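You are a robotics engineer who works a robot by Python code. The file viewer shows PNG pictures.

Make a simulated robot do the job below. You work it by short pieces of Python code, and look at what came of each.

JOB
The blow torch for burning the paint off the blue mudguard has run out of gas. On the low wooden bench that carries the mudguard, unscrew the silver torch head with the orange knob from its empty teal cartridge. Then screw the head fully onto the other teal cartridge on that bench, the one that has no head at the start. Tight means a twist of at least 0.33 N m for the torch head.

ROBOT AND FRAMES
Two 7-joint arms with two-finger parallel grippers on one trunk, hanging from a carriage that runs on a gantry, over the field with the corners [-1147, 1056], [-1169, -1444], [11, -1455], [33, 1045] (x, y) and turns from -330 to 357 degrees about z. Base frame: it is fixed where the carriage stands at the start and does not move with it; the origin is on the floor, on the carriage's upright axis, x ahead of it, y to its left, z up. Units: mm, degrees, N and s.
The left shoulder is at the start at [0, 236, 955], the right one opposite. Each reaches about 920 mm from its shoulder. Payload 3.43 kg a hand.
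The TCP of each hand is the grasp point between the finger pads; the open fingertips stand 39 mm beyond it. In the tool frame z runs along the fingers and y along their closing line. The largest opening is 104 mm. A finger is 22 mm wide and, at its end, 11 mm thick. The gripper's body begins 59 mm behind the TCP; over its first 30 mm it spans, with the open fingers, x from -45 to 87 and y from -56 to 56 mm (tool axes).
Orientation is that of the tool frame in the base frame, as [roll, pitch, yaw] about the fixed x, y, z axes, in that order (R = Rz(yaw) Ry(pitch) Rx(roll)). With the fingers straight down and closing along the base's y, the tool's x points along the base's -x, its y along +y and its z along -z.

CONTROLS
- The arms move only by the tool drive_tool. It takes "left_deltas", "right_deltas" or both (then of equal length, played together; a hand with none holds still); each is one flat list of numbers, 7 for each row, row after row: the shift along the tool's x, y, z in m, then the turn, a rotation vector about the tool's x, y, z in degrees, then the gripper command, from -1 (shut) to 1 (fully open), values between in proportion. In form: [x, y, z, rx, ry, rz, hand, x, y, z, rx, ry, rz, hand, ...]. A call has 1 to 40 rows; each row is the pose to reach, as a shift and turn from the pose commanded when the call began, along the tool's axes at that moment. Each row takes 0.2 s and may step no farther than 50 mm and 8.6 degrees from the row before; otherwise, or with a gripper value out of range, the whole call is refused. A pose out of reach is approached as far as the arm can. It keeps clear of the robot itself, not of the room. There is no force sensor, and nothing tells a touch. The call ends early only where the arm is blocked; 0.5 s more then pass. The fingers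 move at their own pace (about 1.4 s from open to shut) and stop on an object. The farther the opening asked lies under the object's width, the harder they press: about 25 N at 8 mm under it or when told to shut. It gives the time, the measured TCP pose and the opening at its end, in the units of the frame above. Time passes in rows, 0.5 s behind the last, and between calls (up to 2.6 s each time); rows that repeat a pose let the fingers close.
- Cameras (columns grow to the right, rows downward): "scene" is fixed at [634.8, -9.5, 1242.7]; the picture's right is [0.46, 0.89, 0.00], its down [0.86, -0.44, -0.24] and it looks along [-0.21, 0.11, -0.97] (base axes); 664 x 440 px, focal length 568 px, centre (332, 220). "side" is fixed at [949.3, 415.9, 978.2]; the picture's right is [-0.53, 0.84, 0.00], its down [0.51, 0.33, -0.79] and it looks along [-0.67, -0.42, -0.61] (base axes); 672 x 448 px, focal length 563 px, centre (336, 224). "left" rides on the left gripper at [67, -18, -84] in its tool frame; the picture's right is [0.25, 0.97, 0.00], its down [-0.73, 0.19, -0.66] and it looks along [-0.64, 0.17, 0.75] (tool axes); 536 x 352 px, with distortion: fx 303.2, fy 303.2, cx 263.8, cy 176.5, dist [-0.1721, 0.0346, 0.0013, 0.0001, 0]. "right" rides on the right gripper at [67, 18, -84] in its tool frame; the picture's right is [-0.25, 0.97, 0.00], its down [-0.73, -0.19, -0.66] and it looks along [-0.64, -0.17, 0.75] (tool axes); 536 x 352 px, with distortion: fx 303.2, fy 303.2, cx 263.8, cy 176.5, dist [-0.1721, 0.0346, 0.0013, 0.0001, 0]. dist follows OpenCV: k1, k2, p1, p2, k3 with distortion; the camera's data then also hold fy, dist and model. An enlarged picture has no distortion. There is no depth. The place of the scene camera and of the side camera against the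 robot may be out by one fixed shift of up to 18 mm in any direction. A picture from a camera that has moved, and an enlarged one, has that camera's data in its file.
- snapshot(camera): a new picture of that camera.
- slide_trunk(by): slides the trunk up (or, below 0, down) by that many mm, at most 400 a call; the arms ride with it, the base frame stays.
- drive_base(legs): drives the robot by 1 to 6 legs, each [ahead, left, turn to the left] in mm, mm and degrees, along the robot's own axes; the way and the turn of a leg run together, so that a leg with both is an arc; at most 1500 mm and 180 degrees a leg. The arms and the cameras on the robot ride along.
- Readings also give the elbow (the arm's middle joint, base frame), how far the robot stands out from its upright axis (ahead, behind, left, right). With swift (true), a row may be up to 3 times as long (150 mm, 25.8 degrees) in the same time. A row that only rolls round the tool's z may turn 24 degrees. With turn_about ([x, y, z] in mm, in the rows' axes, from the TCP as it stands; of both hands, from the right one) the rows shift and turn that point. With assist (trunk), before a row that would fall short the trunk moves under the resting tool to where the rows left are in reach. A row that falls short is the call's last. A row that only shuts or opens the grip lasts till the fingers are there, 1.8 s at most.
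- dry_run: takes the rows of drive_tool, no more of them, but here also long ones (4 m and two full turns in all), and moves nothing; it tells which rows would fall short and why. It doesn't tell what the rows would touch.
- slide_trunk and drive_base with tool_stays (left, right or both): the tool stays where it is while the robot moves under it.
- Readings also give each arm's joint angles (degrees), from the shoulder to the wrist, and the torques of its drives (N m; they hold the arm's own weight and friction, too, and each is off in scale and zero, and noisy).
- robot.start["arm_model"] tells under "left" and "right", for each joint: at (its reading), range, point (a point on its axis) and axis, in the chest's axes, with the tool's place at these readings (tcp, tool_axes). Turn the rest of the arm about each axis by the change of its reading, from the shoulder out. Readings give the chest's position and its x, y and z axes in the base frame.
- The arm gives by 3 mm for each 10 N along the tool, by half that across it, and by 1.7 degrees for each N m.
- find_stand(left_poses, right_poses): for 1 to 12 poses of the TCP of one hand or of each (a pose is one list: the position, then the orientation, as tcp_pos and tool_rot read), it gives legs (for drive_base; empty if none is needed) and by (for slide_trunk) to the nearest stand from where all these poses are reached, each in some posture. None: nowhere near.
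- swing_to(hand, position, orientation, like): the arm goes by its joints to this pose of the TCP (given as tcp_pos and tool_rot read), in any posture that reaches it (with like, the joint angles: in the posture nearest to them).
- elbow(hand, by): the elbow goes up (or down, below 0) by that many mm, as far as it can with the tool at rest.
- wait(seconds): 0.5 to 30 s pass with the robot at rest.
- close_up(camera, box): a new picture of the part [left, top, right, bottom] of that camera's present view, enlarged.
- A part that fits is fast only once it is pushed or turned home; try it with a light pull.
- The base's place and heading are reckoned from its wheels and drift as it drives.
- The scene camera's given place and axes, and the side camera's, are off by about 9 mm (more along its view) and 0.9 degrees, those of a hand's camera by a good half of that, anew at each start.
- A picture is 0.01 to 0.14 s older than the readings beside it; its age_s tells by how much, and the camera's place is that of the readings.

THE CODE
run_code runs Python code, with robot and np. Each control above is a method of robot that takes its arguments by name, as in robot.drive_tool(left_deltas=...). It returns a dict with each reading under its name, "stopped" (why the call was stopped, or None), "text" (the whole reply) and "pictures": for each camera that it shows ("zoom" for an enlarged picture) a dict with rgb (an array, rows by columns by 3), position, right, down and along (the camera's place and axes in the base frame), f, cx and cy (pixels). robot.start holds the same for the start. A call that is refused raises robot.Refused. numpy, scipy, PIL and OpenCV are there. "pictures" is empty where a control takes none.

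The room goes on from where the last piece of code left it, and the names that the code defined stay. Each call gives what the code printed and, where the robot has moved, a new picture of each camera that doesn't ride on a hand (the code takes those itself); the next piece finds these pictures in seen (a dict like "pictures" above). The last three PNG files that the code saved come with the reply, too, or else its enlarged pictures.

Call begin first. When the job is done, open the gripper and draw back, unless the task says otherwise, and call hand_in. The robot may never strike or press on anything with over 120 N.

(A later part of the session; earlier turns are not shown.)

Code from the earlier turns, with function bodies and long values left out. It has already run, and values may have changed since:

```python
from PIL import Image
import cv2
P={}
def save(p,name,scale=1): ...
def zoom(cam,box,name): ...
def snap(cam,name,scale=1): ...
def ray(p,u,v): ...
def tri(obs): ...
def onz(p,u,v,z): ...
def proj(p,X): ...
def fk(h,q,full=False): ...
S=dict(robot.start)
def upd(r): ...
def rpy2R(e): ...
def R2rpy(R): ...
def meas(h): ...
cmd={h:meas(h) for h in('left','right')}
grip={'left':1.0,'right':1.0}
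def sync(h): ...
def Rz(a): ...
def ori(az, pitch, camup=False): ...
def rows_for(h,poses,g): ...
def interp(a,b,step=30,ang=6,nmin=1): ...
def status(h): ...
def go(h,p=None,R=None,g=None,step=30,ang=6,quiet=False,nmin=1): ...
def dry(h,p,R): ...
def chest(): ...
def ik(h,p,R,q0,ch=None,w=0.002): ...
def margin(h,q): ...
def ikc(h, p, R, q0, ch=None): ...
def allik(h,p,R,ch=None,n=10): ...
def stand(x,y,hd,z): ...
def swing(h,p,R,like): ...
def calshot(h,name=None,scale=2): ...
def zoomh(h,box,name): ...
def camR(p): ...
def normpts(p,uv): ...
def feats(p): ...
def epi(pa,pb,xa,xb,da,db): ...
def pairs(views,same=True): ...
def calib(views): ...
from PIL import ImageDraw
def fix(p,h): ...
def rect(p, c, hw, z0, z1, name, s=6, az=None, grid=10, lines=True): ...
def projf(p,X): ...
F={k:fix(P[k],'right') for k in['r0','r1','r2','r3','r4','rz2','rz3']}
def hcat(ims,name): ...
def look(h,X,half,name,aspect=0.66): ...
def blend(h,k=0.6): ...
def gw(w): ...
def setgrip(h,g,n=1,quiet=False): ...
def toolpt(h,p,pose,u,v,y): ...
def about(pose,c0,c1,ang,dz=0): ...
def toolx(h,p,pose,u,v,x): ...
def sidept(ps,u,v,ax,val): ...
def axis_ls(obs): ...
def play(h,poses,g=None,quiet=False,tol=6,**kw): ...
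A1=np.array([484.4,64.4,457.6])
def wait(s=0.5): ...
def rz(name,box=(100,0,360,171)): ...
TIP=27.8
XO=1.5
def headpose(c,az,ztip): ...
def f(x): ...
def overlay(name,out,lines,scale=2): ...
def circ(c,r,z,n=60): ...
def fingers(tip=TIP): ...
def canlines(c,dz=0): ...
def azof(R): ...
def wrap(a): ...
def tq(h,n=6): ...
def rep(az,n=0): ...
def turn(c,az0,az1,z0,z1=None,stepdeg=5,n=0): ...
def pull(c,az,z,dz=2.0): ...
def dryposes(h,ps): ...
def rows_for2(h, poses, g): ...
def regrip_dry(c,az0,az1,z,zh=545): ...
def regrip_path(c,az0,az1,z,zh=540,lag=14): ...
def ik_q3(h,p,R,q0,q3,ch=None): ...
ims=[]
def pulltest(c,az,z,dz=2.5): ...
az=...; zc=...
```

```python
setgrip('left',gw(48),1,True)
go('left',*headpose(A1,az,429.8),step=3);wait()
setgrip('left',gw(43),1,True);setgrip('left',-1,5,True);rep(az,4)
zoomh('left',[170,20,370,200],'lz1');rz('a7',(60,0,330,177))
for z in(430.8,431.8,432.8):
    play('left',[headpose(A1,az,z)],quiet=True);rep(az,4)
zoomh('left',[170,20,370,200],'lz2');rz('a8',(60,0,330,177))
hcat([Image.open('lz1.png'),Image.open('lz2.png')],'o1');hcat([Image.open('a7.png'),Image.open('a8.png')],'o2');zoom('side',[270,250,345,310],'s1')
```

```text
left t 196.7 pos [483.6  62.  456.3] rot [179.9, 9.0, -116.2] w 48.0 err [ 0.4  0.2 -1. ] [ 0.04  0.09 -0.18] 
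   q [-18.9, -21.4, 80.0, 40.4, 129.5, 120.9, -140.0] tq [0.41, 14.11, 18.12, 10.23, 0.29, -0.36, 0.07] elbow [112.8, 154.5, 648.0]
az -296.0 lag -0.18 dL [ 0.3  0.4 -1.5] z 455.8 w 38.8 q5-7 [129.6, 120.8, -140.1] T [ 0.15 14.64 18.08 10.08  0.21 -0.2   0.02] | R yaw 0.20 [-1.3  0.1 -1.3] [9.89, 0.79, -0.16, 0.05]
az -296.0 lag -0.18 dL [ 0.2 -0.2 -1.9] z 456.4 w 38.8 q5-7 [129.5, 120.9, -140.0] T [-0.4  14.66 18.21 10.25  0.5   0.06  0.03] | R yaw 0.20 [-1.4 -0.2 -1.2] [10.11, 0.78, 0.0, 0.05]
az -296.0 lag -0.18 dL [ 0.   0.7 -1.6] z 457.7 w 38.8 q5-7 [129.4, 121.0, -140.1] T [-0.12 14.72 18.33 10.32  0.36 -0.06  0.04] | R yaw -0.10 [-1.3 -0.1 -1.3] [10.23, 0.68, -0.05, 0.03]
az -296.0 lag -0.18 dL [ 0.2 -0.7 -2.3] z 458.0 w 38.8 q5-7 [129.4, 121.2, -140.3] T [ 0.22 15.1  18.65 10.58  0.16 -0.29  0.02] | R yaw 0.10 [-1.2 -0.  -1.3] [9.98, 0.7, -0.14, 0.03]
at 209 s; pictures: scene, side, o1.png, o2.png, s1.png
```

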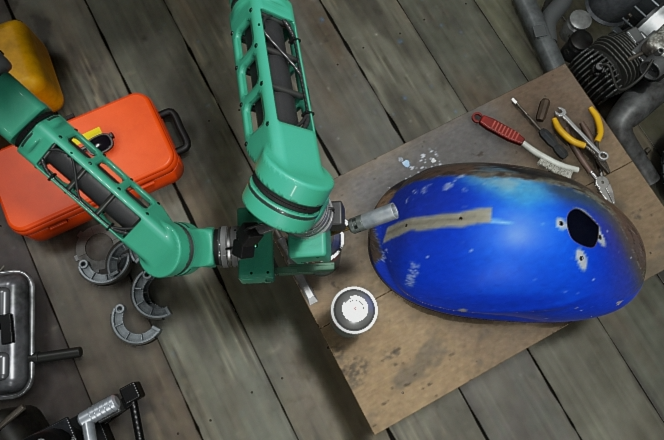

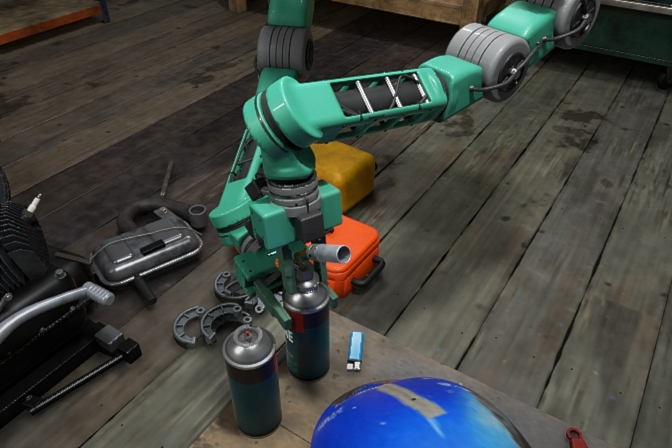

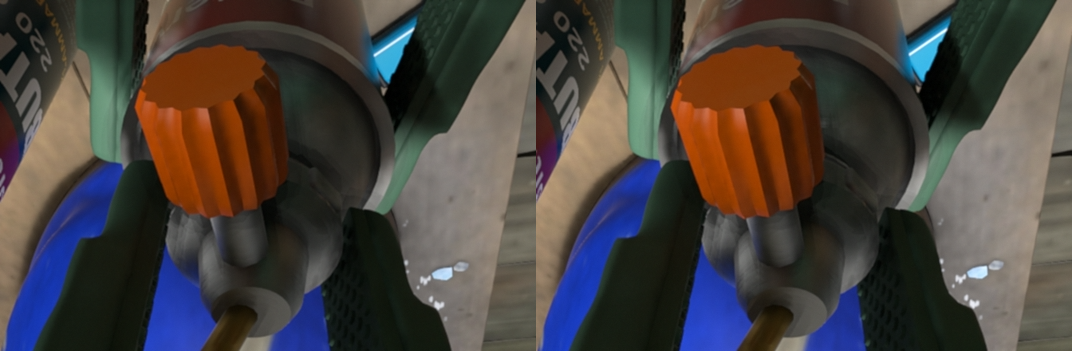

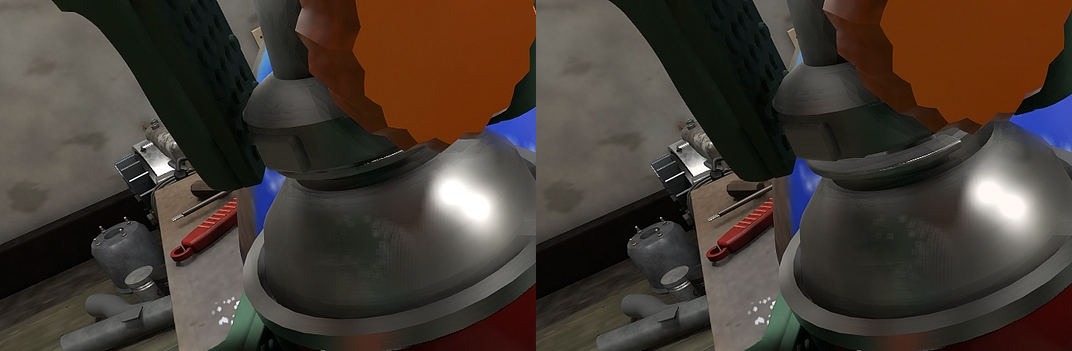

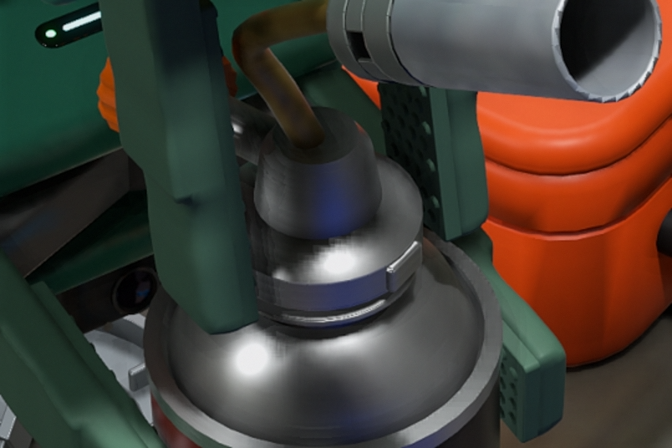

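```python
ims=[];ims2=[]
for z in(434.3,435.8,438):
    play('left',[headpose(A1,az,z)],quiet=True);rep(az,3)
    zoomh('left',[170,20,370,200],'lz2');rz('a8',(60,0,330,177));ims.append(Image.open('lz2.png').copy());ims2.append(Image.open('a8.png').copy())
    if S['left_joint torques'][3]>12.3: break
hcat(ims,'o1');hcat(ims2,'o2');zoom('side',[270,250,345,310],'s1')
```

```text
az -296.0 lag -0.18 dL [-0.1  0.4 -2.6] z 459.2 w 38.8 q5-7 [129.2, 121.5, -140.5] T [ 0.26 15.1  18.5  10.39  0.12 -0.29  0.02] | R yaw 0.10 [-1.3 -0.  -1.3] [9.89, 0.75, -0.17, 0.01]
az -296.0 lag -0.18 dL [-0.8  0.3 -1.1] z 462.2 w 38.8 q5-7 [129.1, 121.7, -140.6] T [ 0.2  14.98 18.48 10.5   0.14 -0.3   0.01] | R yaw 0.10 [-1.3 -0.  -1.3] [10.03, 0.71, -0.1, 0.04]
az -296.0 lag -0.18 dL [ 1.2 -0.8 -1.5] z 464.0 w 38.8 q5-7 [128.9, 122.1, -140.9] T [ 0.36 15.18 18.45 10.39  0.16 -0.25  0.03] | R yaw 0.20 [-1.2 -0.  -1.3] [9.94, 0.75, -0.15, 0.02]
at 216 s; pictures: scene, side, o1.png, o2.png, s1.png
```

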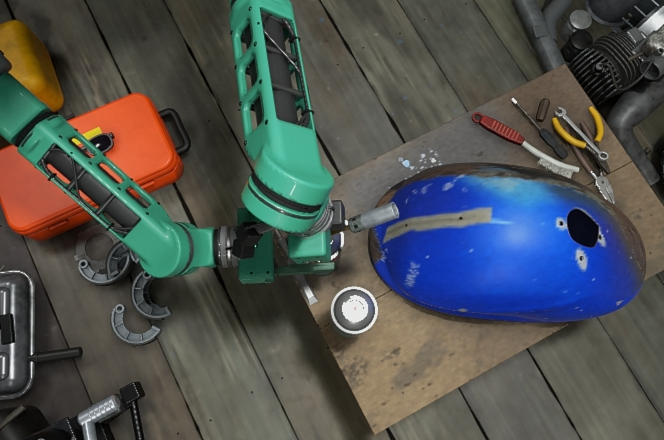

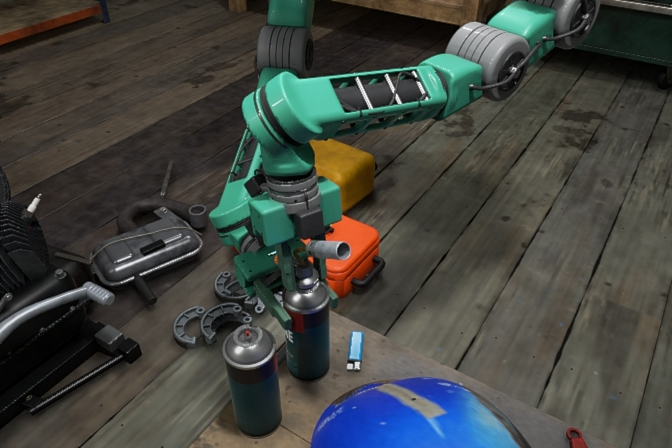

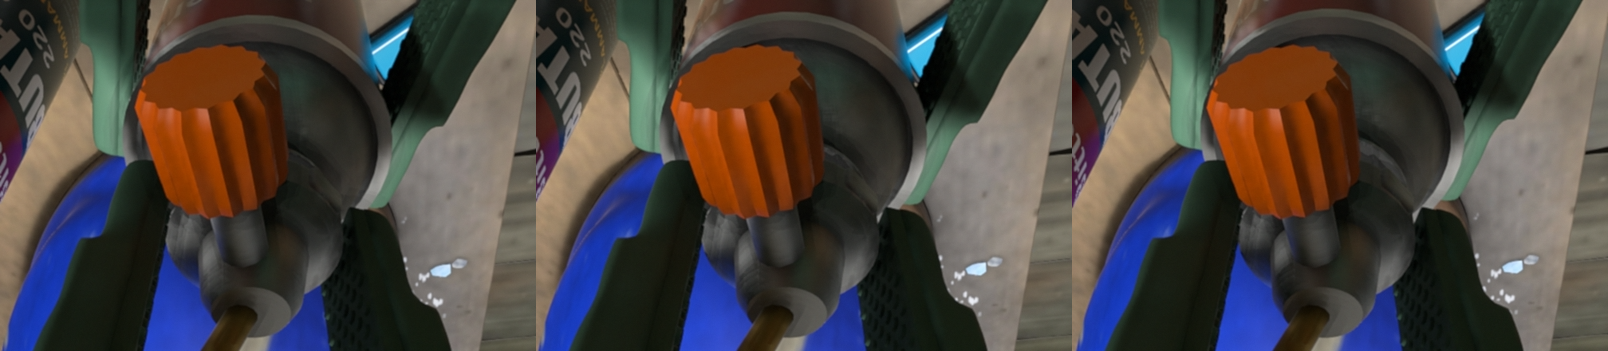

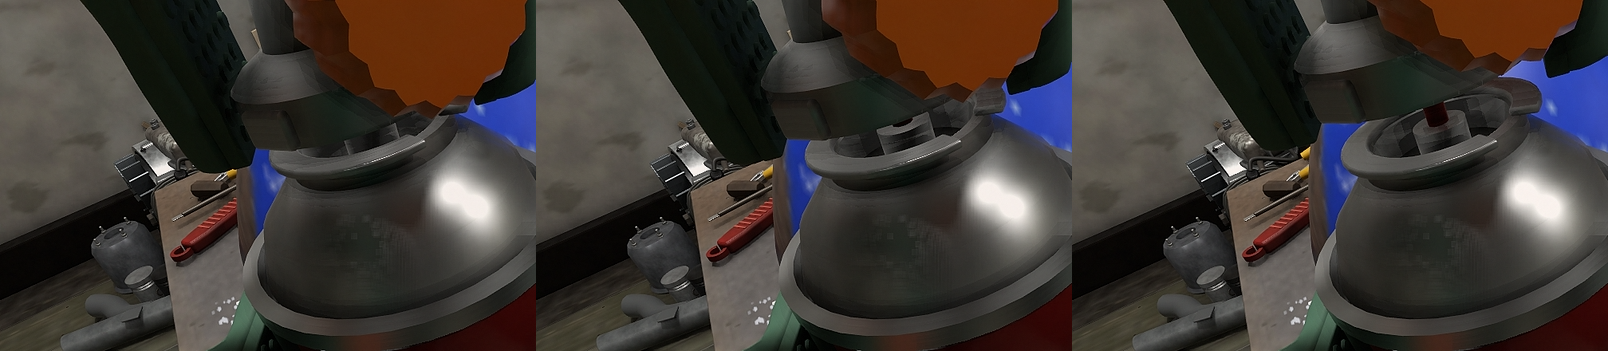

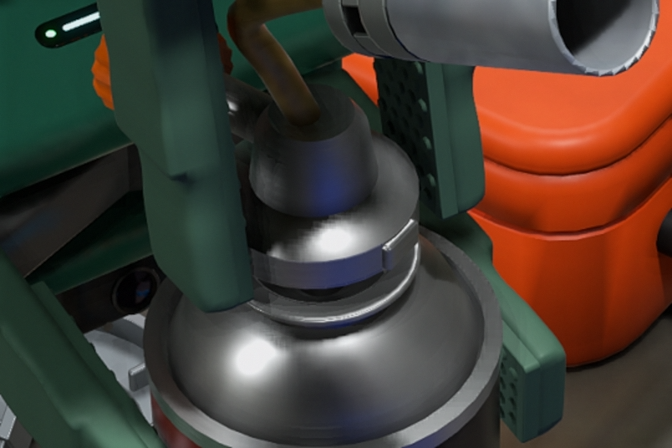

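```python
rel_az=az; ZSEAT=429.8
play('left',[headpose(A1,az,z) for z in(441,445,450,456,463,470)],quiet=True);wait();rep(az,2)
rz('a9',(100,0,360,171));zoomh('left',[170,20,370,200],'lz2')
def topview(p,c,z,hw,name,s=10):
    xs=np.arange(-hw,hw,1/s);U,V=np.meshgrid(xs,xs)
    X=np.stack([c[0]+U,c[1]-V,np.full(U.shape,z)],-1).reshape(-1,3)
    uv=projf(p,X).reshape(len(xs),len(xs),2).astype(np.float32)-.5
    im=Image.fromarray(cv2.remap(p['rgb'],uv[...,0],uv[...,1],cv2.INTER_CUBIC));D=ImageDraw.Draw(im,'RGBA');m=hw*s
    for a in range(0,360,30):
        e=np.array([np.cos(np.radians(a)),-np.sin(np.radians(a))]);D.line([m,m,*(m+e*22*s)],fill=(0,255,0,90));D.text(tuple(m+e*23*s-8),str(a),fill=(255,255,0))
    D.ellipse([m-18.3*s,m-18.3*s,m+18.3*s,m+18.3*s],outline=(255,0,255,160))
    if name: im.save(name+'.png')
    return im
topview(F['a9'],A1,431,26,'o1')
```

```text
az -296.0 lag -0.18 dL [ 0.5  0.6 -0.1] z 497.4 w 38.8 q5-7 [125.6, 127.3, -144.5] T [ 0.14 14.96 18.51 10.46  0.14 -0.29 -0.02] | R yaw 0.10 [-1.3 -0.  -1.3] [9.89, 0.73, -0.12, 0.0]
at 219 s; pictures: scene, side, a9.png, lz2.png, o1.png
```

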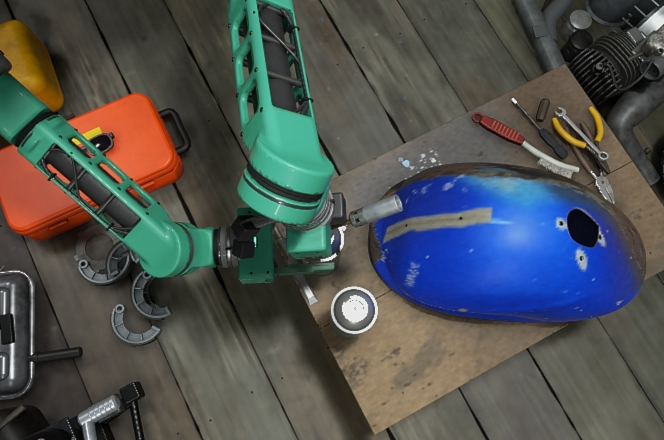

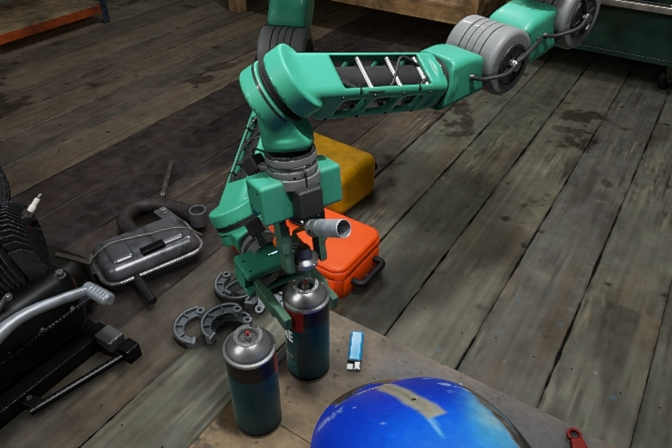

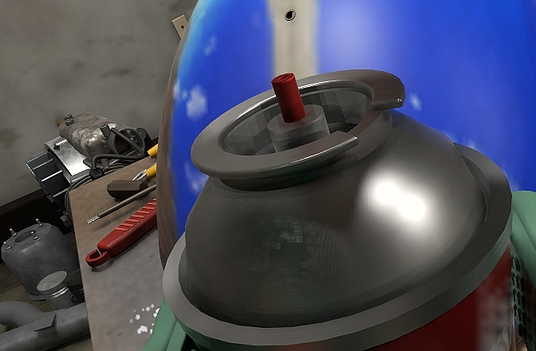

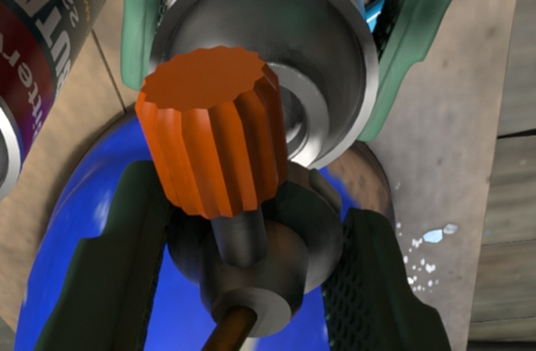

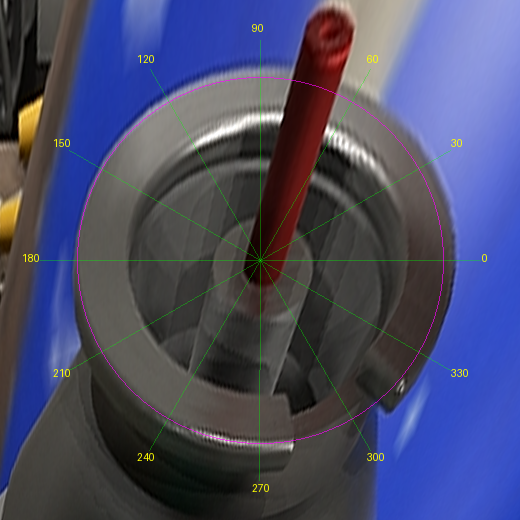

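```python
mA=meas('right')
play('left',[headpose(A1,az,z) for z in(478,488,498,508,515)],quiet=True)
setgrip('right',gw(73),1,True);setgrip('right',gw(88),1)
p,R=cmd['right'];go('right',p-R[:,2]*[1,1,0]*80,R,step=12,quiet=True);wait();blend('right',.5)
B1=np.array([601,54,437.6])
R=ori(64,5,True);go('right',np.r_[B1[:2],412]-115*R[:,2],R,step=20);wait();blend('right',.5);look('right',B1-[0,0,20],75,'b1')
R=ori(80,5,True);go('right',np.r_[B1[:2],415]-110*R[:,2],R,step=15,ang=3);wait();blend('right',.5);look('right',B1-[0,0,20],75,'b2')
R=ori(60,3,True);go('right',np.r_[B1[:2],400]-80*R[:,2],R,step=15,ang=3);wait();blend('right',.5);look('right',B1-[0,0,20],85,'b3')
hcat([rect(F[k],B1,40,385,450,None,s=6) for k in('b1','b2','b3')],'o1');hcat([topview(F[k],B1,431,26,None,s=8) for k in('b1','b2','b3')],'o2');zoomh('left',[170,20,370,200],'lz2')
```

```text
right t 221.6 pos [476.6  50.7 386.3] rot [177.9, -87.2, 67.1] w 88.4 err [-1.5 -0.1 -1.5] [ 0.14 -0.18  0.  ] 
   q [-21.0, -16.6, 41.9, 44.2, 120.9, -54.1, 78.2] tq [0.58, 17.68, 13.36, 10.18, 0.74, -0.2, 0.0] elbow [71.0, -268.3, 563.9]
right t 225.8 pos [552.5 -48.7 420.6] rot [-178.9, -85.0, 63.2] w 88.4 err [ 1.7  0.3 -1.4] [0.04 0.09 0.3 ] 
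   q [-5.8, -10.4, 43.7, 41.2, 112.5, -68.6, 93.8] tq [0.19, 20.34, 14.51, 10.63, 0.86, 0.17, -0.07] elbow [104.9, -275.5, 575.9]
right t 228.0 pos [581.7 -52.8 423.5] rot [-178.6, -85.2, 78.9] w 88.4 err [-0.3  1.1 -1.1] [0.22 0.08 0.29] 
   q [-2.3, 16.9, 29.3, 22.9, 117.1, -91.9, 97.1] tq [0.57, 27.84, 14.71, 9.87, 0.94, 0.23, 0.04] elbow [209.6, -278.7, 611.9]
right t 230.4 pos [562.5 -17.2 403.1] rot [177.5, -86.9, 62.3] w 88.4 err [ 1.4 -2.  -1.1] [-0.15 -0.07 -0.2 ] 
   q [-11.0, -6.6, 38.8, 39.0, 117.8, -58.6, 83.5] tq [1.68, 21.09, 14.29, 10.59, 0.74, -0.18, 0.05] elbow [116.4, -266.8, 572.5]
at 231 s; pictures: scene, side, o1.png, o2.png, lz2.png
```

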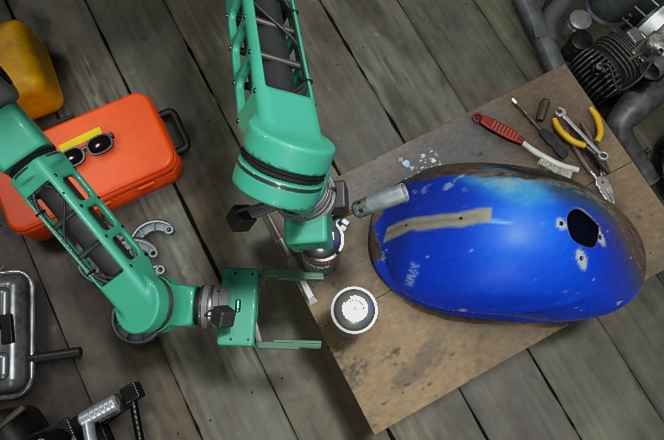

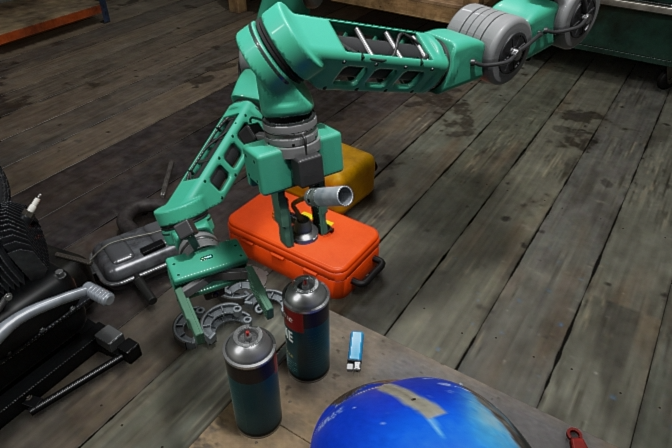

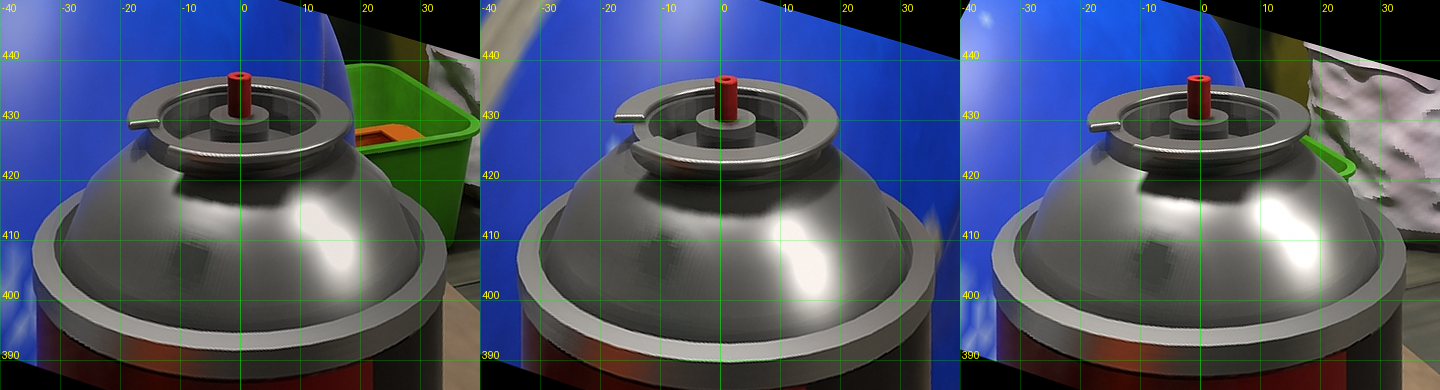

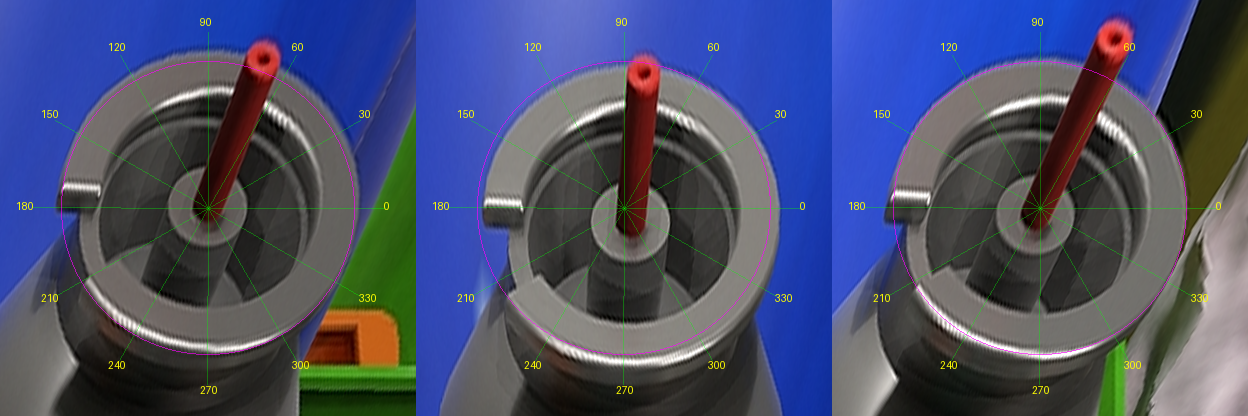

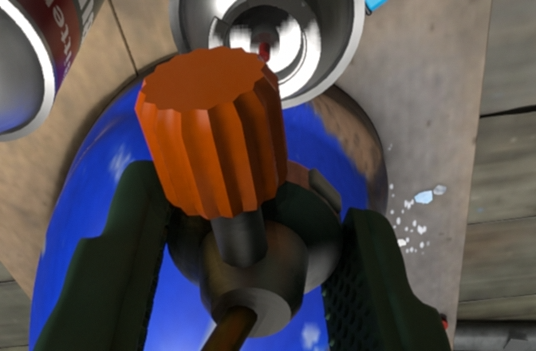

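```python
r=upd(robot.slide_trunk(by=-25,tool_stays='both'));wait();print(S['chest position'],S['trunk travel left (down, up)']);status('left');status('right');sync('left');sync('right')
B1=np.array([601.2,54.3,437.6])
RB1=ori(62,3,True);pB1=np.r_[B1[:2],387]-15*RB1[:,2]
go('right',pB1-50*RB1[:,2],RB1,step=12,quiet=True);wait();blend('right',.6)
go('right',pB1-15*RB1[:,2],RB1,step=12,quiet=True);wait();blend('right',.5)
go('right',pB1,RB1,step=8);wait()
p,R=meas('right');print('B in tool',R.T@(np.r_[B1[:2],387]-p))
rz('b4');hcat([Image.open('a9.png'),Image.open('b4.png')],'o1')
```

```text
[17.3, -51.2, 829.5] [0.0, 640.0]
left t 232.6 pos [483.1  63.3 543.1] rot [179.9, 9.0, -116.2] w 38.8 err [-0.1  1.5  0.6] [ 0.04  0.09 -0.18] 
   q [-18.8, -19.0, 87.9, 42.1, 115.4, 141.6, -155.8] tq [0.19, 15.53, 18.51, 9.96, 0.09, -0.32, 0.01] elbow [125.4, 152.1, 654.9]
right t 232.6 pos [559.8 -15.2 402.7] rot [177.5, -86.9, 62.3] w 88.4 err [-1.7  1.2 -0.9] [-0.07 -0.03 -0.1 ] 
   q [-11.0, -9.8, 42.7, 41.3, 115.2, -58.0, 87.0] tq [0.78, 21.08, 14.13, 10.46, 0.83, -0.03, -0.01] elbow [108.1, -268.4, 555.2]
right t 236.4 pos [594.9  40.7 388.2] rot [178.9, -86.8, 63.1] w 88.4 err [ 0.7 -0.4  0.4] [-0.2   0.04  0.  ] 
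   q [-16.2, 9.0, 30.6, 29.6, 120.3, -56.1, 79.3] tq [1.17, 25.76, 14.86, 10.32, 0.7, -0.15, 0.05] elbow [167.4, -242.9, 567.5]
B in tool [-0.45447482 -1.00528778 15.14439993]
at 237 s; pictures: scene, side, b4.png, o1.png
```

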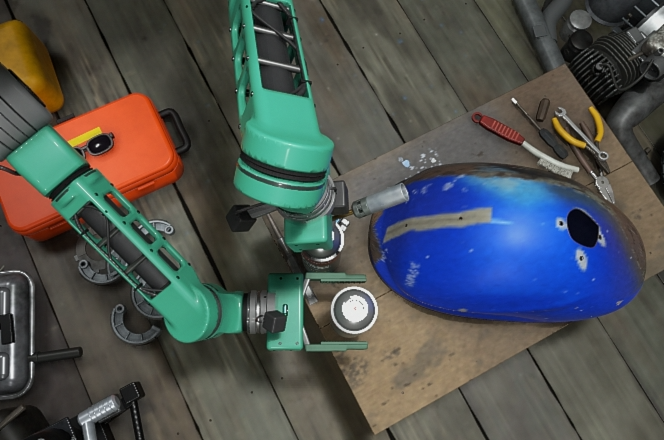

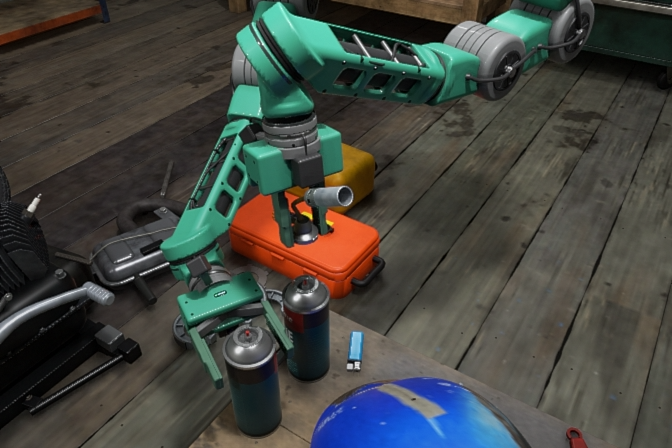

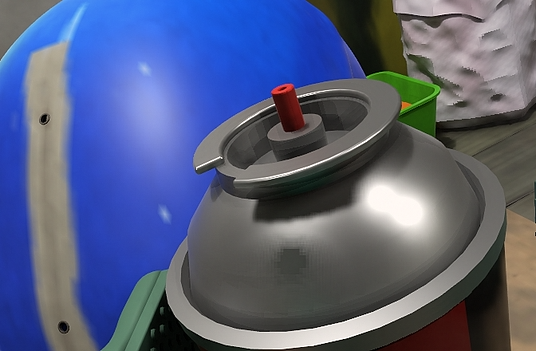

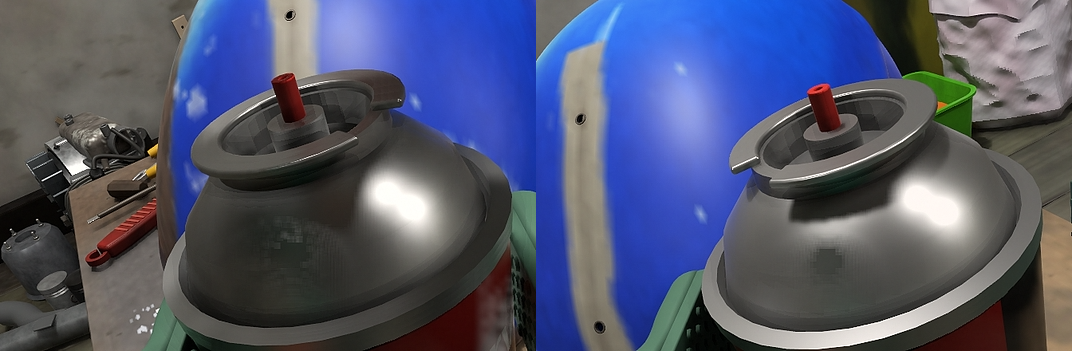

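```python
setgrip('right',gw(74),1,True);setgrip('right',-1,3,True);wait();status('right');gB1=(cmd['right'][0].copy(),cmd['right'][1].copy())
AZB=-37.5
n=52;ts=(1-np.cos(np.linspace(0,np.pi,n+1)[1:]))/2*0.4+0.6*np.linspace(0,1,n+1)[1:]
ps=[headpose(A1+(B1-A1)*min(1,t*1.5),az+(AZB-az)*t,515-15*t) for t in ts]
for i in range(0,n,13): play('left',ps[i:i+13],quiet=True);print(S['left_joint angles'])
az=AZB;wait();blend('left',.6);status('left')
zoomh('left',[170,20,370,200],'lz2');zoom('side',[170,230,330,390],'s1')
```

```text
right t 239.6 pos [594.7  40.5 387.9] rot [-179.2, -87.4, 61.4] w 67.4 err [ 0.5 -0.6  0.1] [ 0.37 -0.16  0.2 ] 
   q [-16.2, 9.3, 30.0, 29.6, 121.3, -56.4, 78.7] tq [0.3, 25.82, 14.37, 10.01, 0.84, -0.23, 0.19] elbow [168.0, -243.1, 571.2]
[-16.8, 3.2, 73.2, 31.9, 109.2, 152.3, -111.7]
[-11.7, 23.0, 51.6, 31.5, 121.3, 151.0, -36.3]
[-9.3, 27.1, 29.0, 56.5, 132.9, 143.5, 45.0]
[-11.3, 24.2, 22.9, 69.3, 131.5, 138.1, 102.7]
left t 252.6 pos [598.3  56.9 525.5] rot [179.8, 9.4, 142.5] w 38.8 err [-0.3  0.3 -0.8] [-0.03 -0.18  0.01] 
   q [-11.3, 24.2, 22.9, 69.3, 131.6, 138.1, 102.6] tq [0.3, 22.24, 17.4, 10.18, 0.46, -0.16, 0.03] elbow [223.8, 146.6, 605.5]
at 253 s; pictures: scene, side, lz2.png, s1.png
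```

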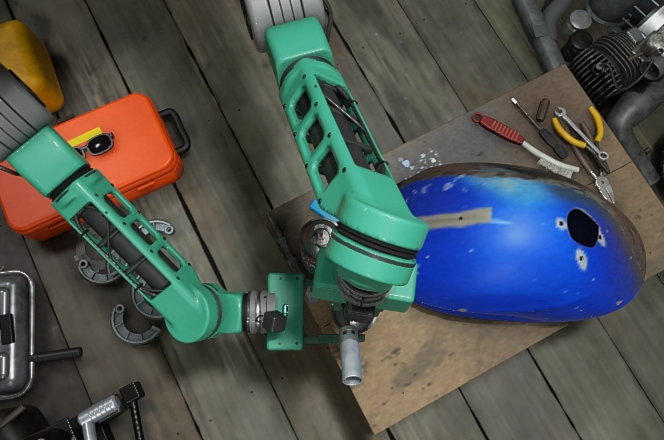

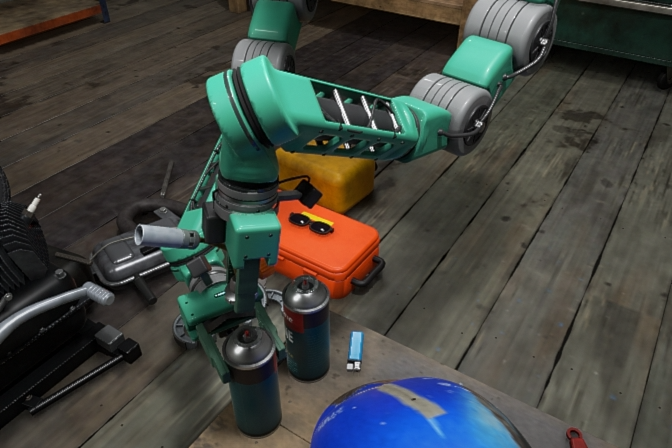

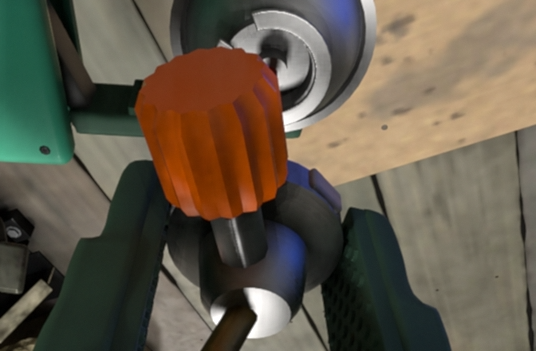

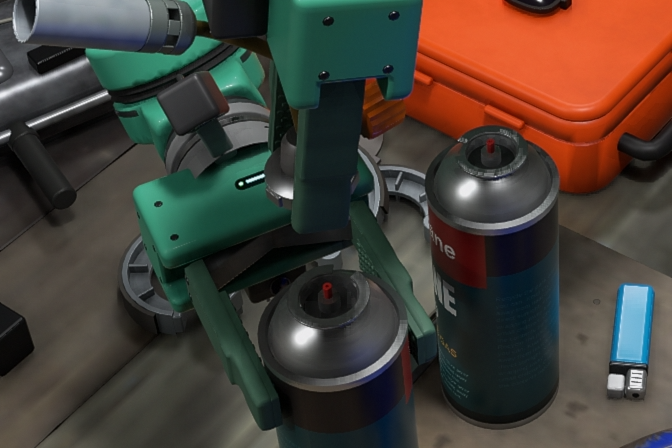

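```python
go('left',*headpose(B1,az,460),step=8,quiet=True);wait();blend('left',.5)
go('left',*headpose(B1,az,442),step=4);wait();rep(az,3)
zoomh('left',[170,20,370,200],'lz3');rz('b5');zoom('side',[205,295,295,375],'s1')
F['lz1']=fix(P['lz1'],'left');F['lz3']=fix(P['lz3'],'left')
def rimview(p,c,z,azv,hw=42,s=8):
    # level plane at z, hand heading azv pointing down the picture
    xs=np.arange(-hw,hw,1/s);U,V=np.meshgrid(xs,xs);a=np.radians(azv);e1=np.array([np.cos(a),np.sin(a)]);e2=np.array([-e1[1],e1[0]])
    X=np.stack([c[0]+V*e1[0]+U*e2[0],c[1]+V*e1[1]+U*e2[1],np.full(U.shape,z)],-1).reshape(-1,3)
    uv=projf(p,X).reshape(len(xs),len(xs),2).astype(np.float32)-.5
    im=Image.fromarray(cv2.convertScaleAbs(cv2.remap(p['rgb'],uv[...,0],uv[...,1],cv2.INTER_CUBIC),alpha=1.7));D=ImageDraw.Draw(im,'RGBA');m=hw*s
    for r in(34,):D.ellipse([m-r*s,m-r*s,m+r*s,m+r*s],outline=(255,0,255,200))
    D.line([m,0,m,2*m],fill=(0,255,0,90));D.line([0,m,2*m,m],fill=(0,255,0,90));return im
def headaxis(pose):
    p,R=pose;tip=p+TIP*R[:,2];a=np.radians(azof(R));return tip-XO*np.array([np.cos(a),np.sin(a),0])
hA=headaxis(P['lz1']['pose']);hB=headaxis(P['lz3']['pose']);print(hA,hB)
hcat([rimview(F['lz1'],hA,409,rel_az),rimview(F['lz3'],hB,409,az)],'o1');overlay('b5','o2',canlines(B1,12.2)[1:]+canlines(B1)[:1]);zoom('side',[205,295,295,375],'s1')
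```

```text
left t 255.8 pos [600.6  54.6 470. ] rot [179.8, 8.9, 142.5] w 38.8 err [ 1.7 -1.4  0.5] [ 0.22 -0.04  0.03] 
   q [-11.4, 23.6, 17.5, 68.8, 138.6, 127.2, 109.8] tq [0.49, 21.95, 17.33, 10.46, 0.56, -0.28, 0.09] elbow [211.5, 148.3, 588.0]
az -37.5 lag 0.03 dL [ 1.9 -1.2  0.6] z 470.1 w 38.8 q5-7 [138.6, 127.2, 109.8] T [ 0.15 22.08 17.33 10.37  0.48 -0.18  0.03] | R yaw 0.20 [ 0.6 -0.4  0.1] [10.06, 0.89, -0.23, 0.0]
[484.71462584  64.77741496 428.34230595] [603.01872178  53.04206614 442.74243141]
at 258 s; pictures: scene, side, o1.png, o2.png, s1.png
```

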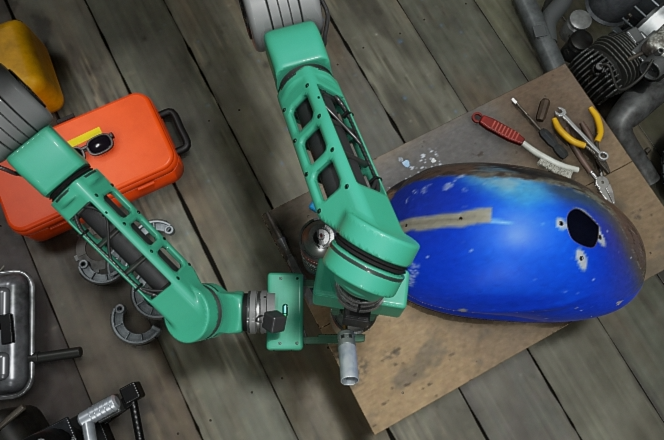

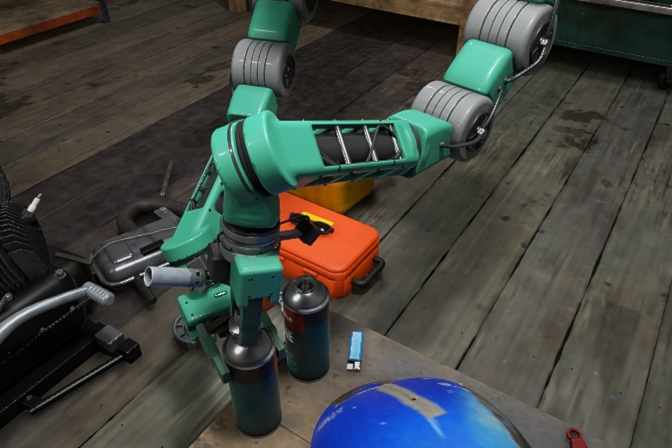

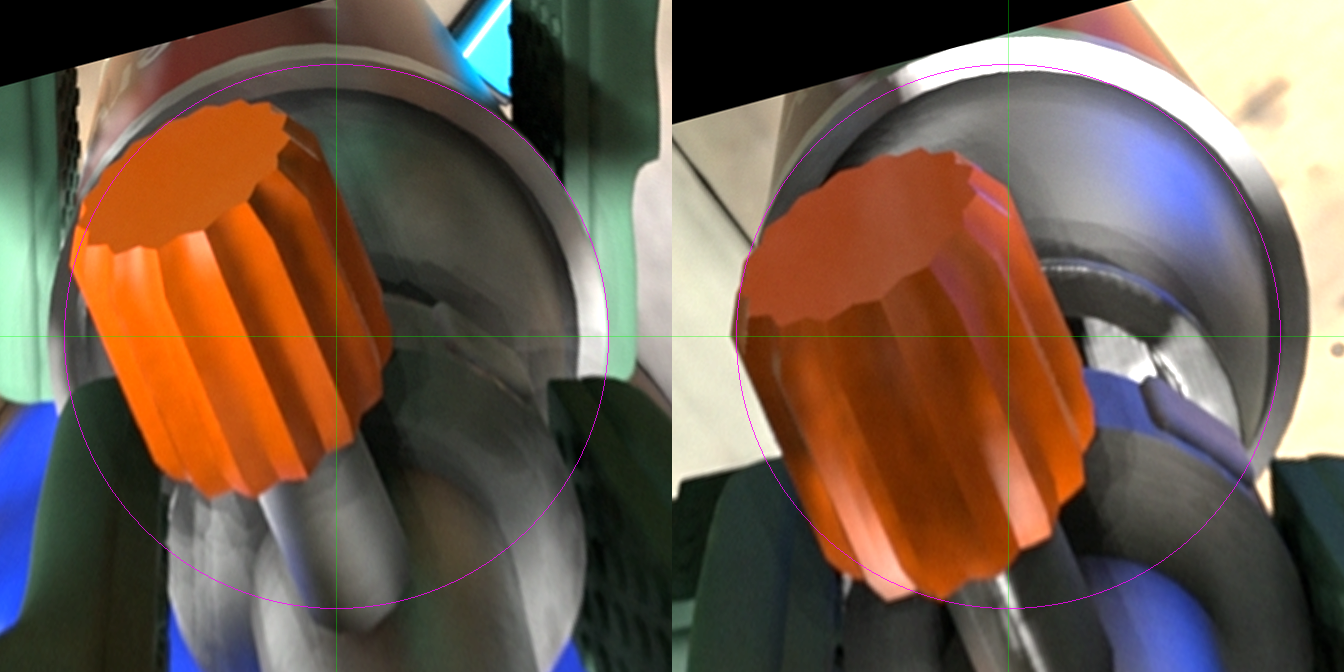

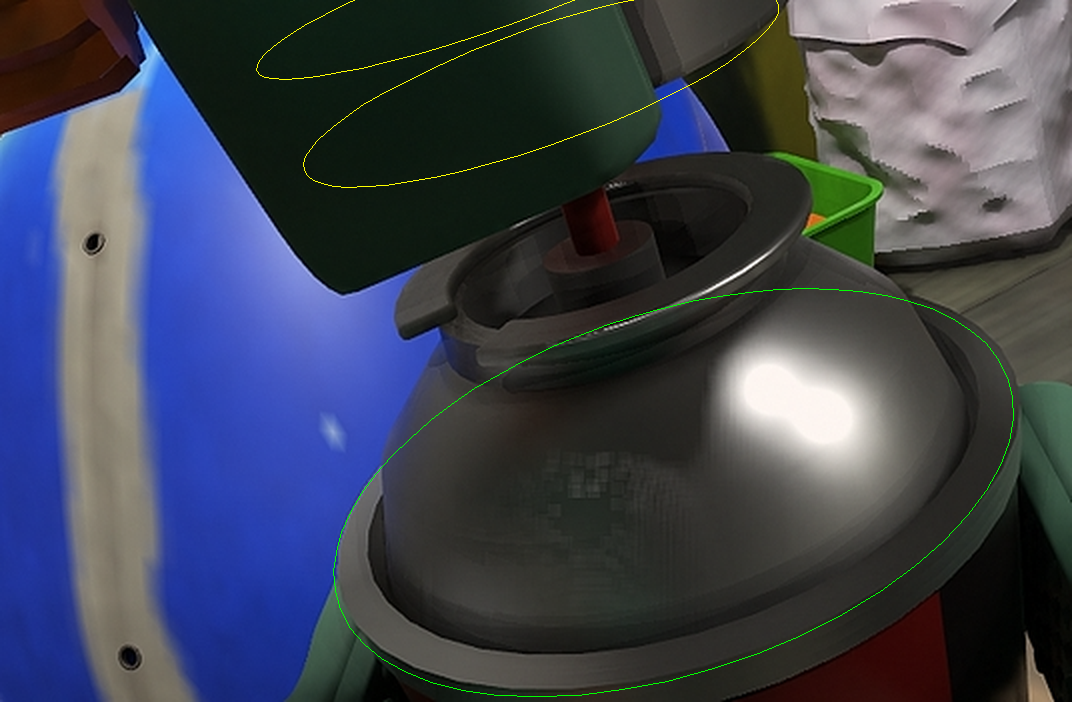

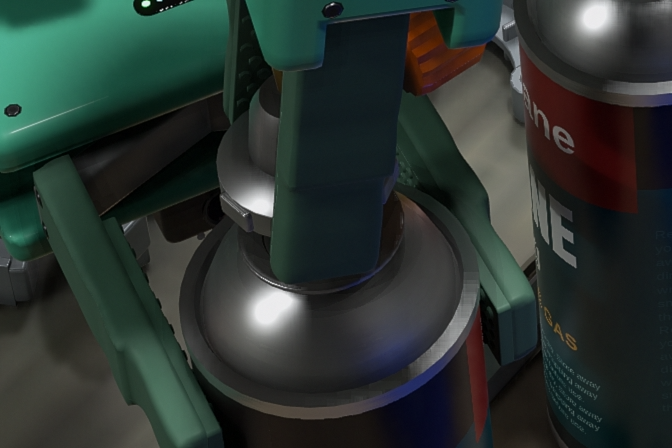

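```python
def e12(a): a=np.radians(a);return np.array([np.cos(a),np.sin(a),0]),np.array([-np.sin(a),np.cos(a),0])
e1,e2=e12(az)
BL=B1+3.0*e2-0.3*e1;print(BL)
go('left',*headpose(BL,az,442),step=1.5,quiet=True);go('left',*headpose(BL,az,439),step=1.5,quiet=True);wait();rep(az,3)
def check(zt):
    zoomh('left',[170,20,370,200],'lz3');rz('b5');F['lz3']=fix(P['lz3'],'left');hB=headaxis(P['lz3']['pose']);print(hB)
    hcat([rimview(F['lz1'],hA,409,rel_az),rimview(F['lz3'],hB,409,az)],'o1');overlay('b5','o2',canlines(B1,zt-ZSEAT)[1:]+canlines(B1)[:1]);zoom('side',[205,295,295,375],'s1')
check(439)
```

```text
[602.78827828  56.86268845 437.6       ]
az -37.5 lag 0.03 dL [ 0.8 -1.7  2.2] z 468.7 w 38.8 q5-7 [139.1, 126.5, 110.0] T [ 0.09 22.01 17.46 10.38  0.49 -0.16  0.02] | R yaw -0.00 [ 0.6 -0.4  0.1] [10.15, 0.94, -0.22, 0.04]
[603.31872178  55.14206614 440.84243141]
at 262 s; pictures: scene, side, o1.png, o2.png, s1.png
```

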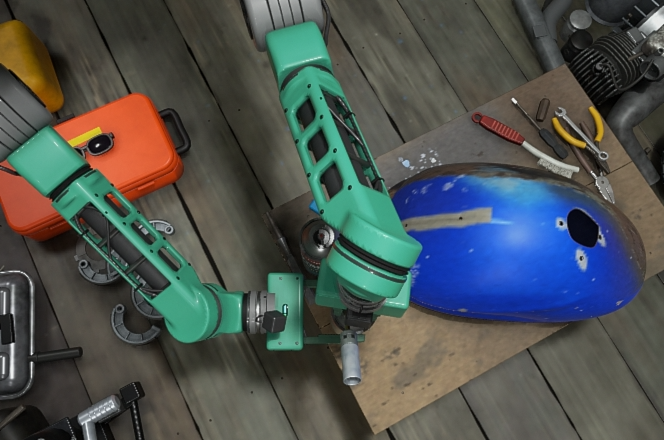

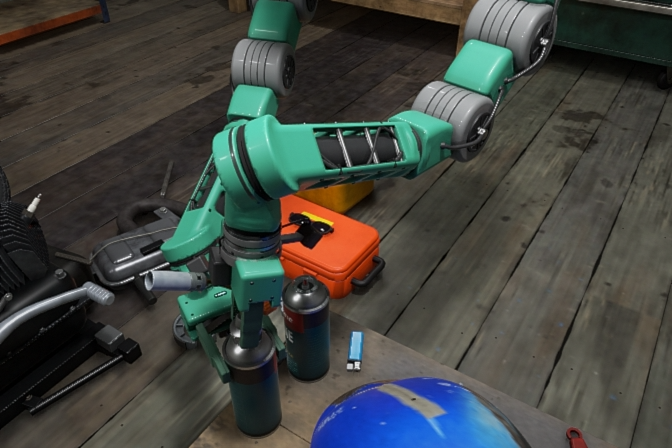

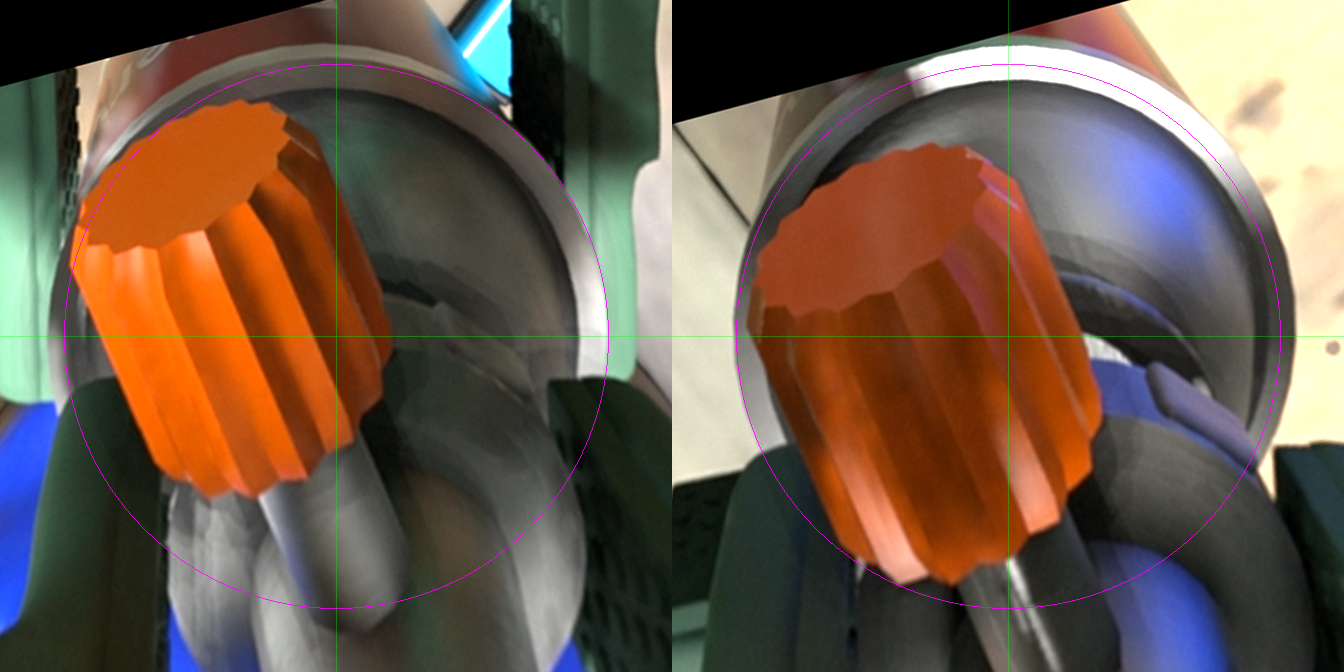

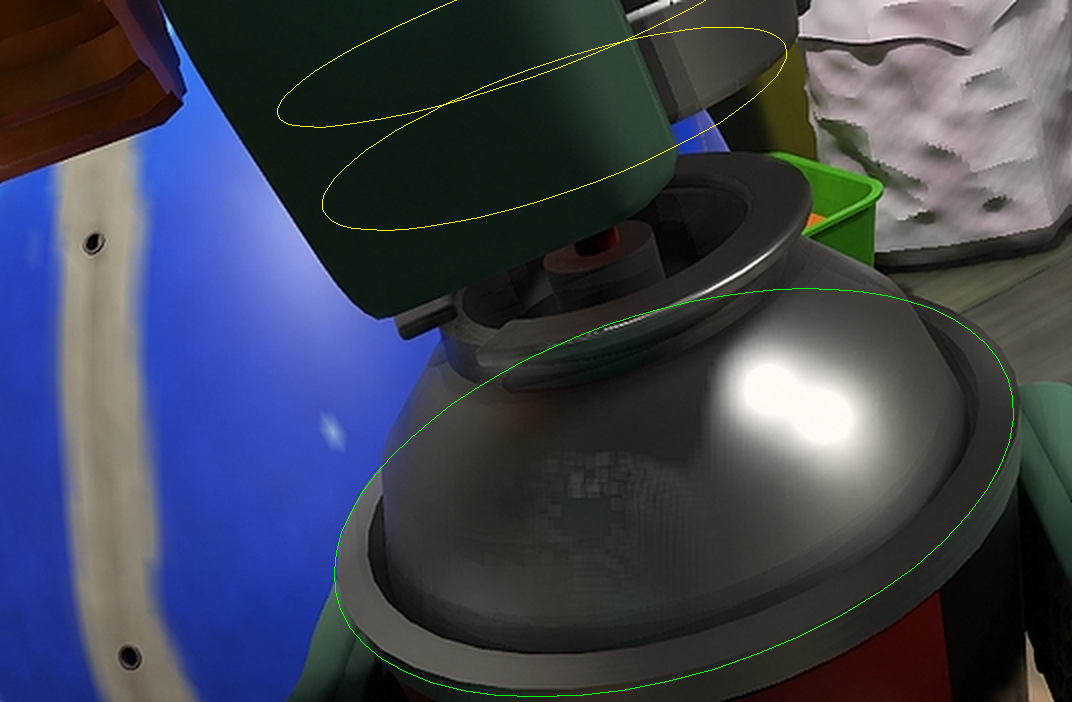

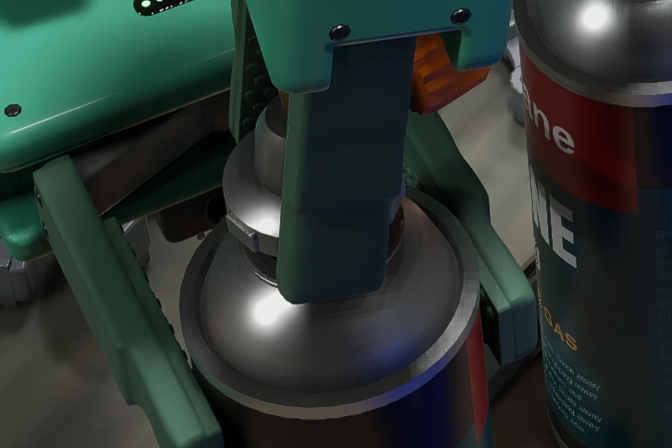

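```python
BL=BL+1.5*e2-0.3*e1
go('left',*headpose(BL,az,438),step=1.5,quiet=True);go('left',*headpose(BL,az,433.5),step=1.2,quiet=True);wait();rep(az,3)
check(435)
```

```text
az -37.5 lag 0.03 dL [0.7 0.7 0.4] z 461.4 w 38.8 q5-7 [139.8, 125.5, 110.4] T [ 0.24 22.11 17.47 10.39  0.48 -0.19  0.02] | R yaw -0.10 [ 0.6 -0.5  0.1] [10.06, 0.86, -0.13, 0.06]
[604.31872178  59.04206614 434.04243141]
at 265 s; pictures: scene, side, o1.png, o2.png, s1.png
```

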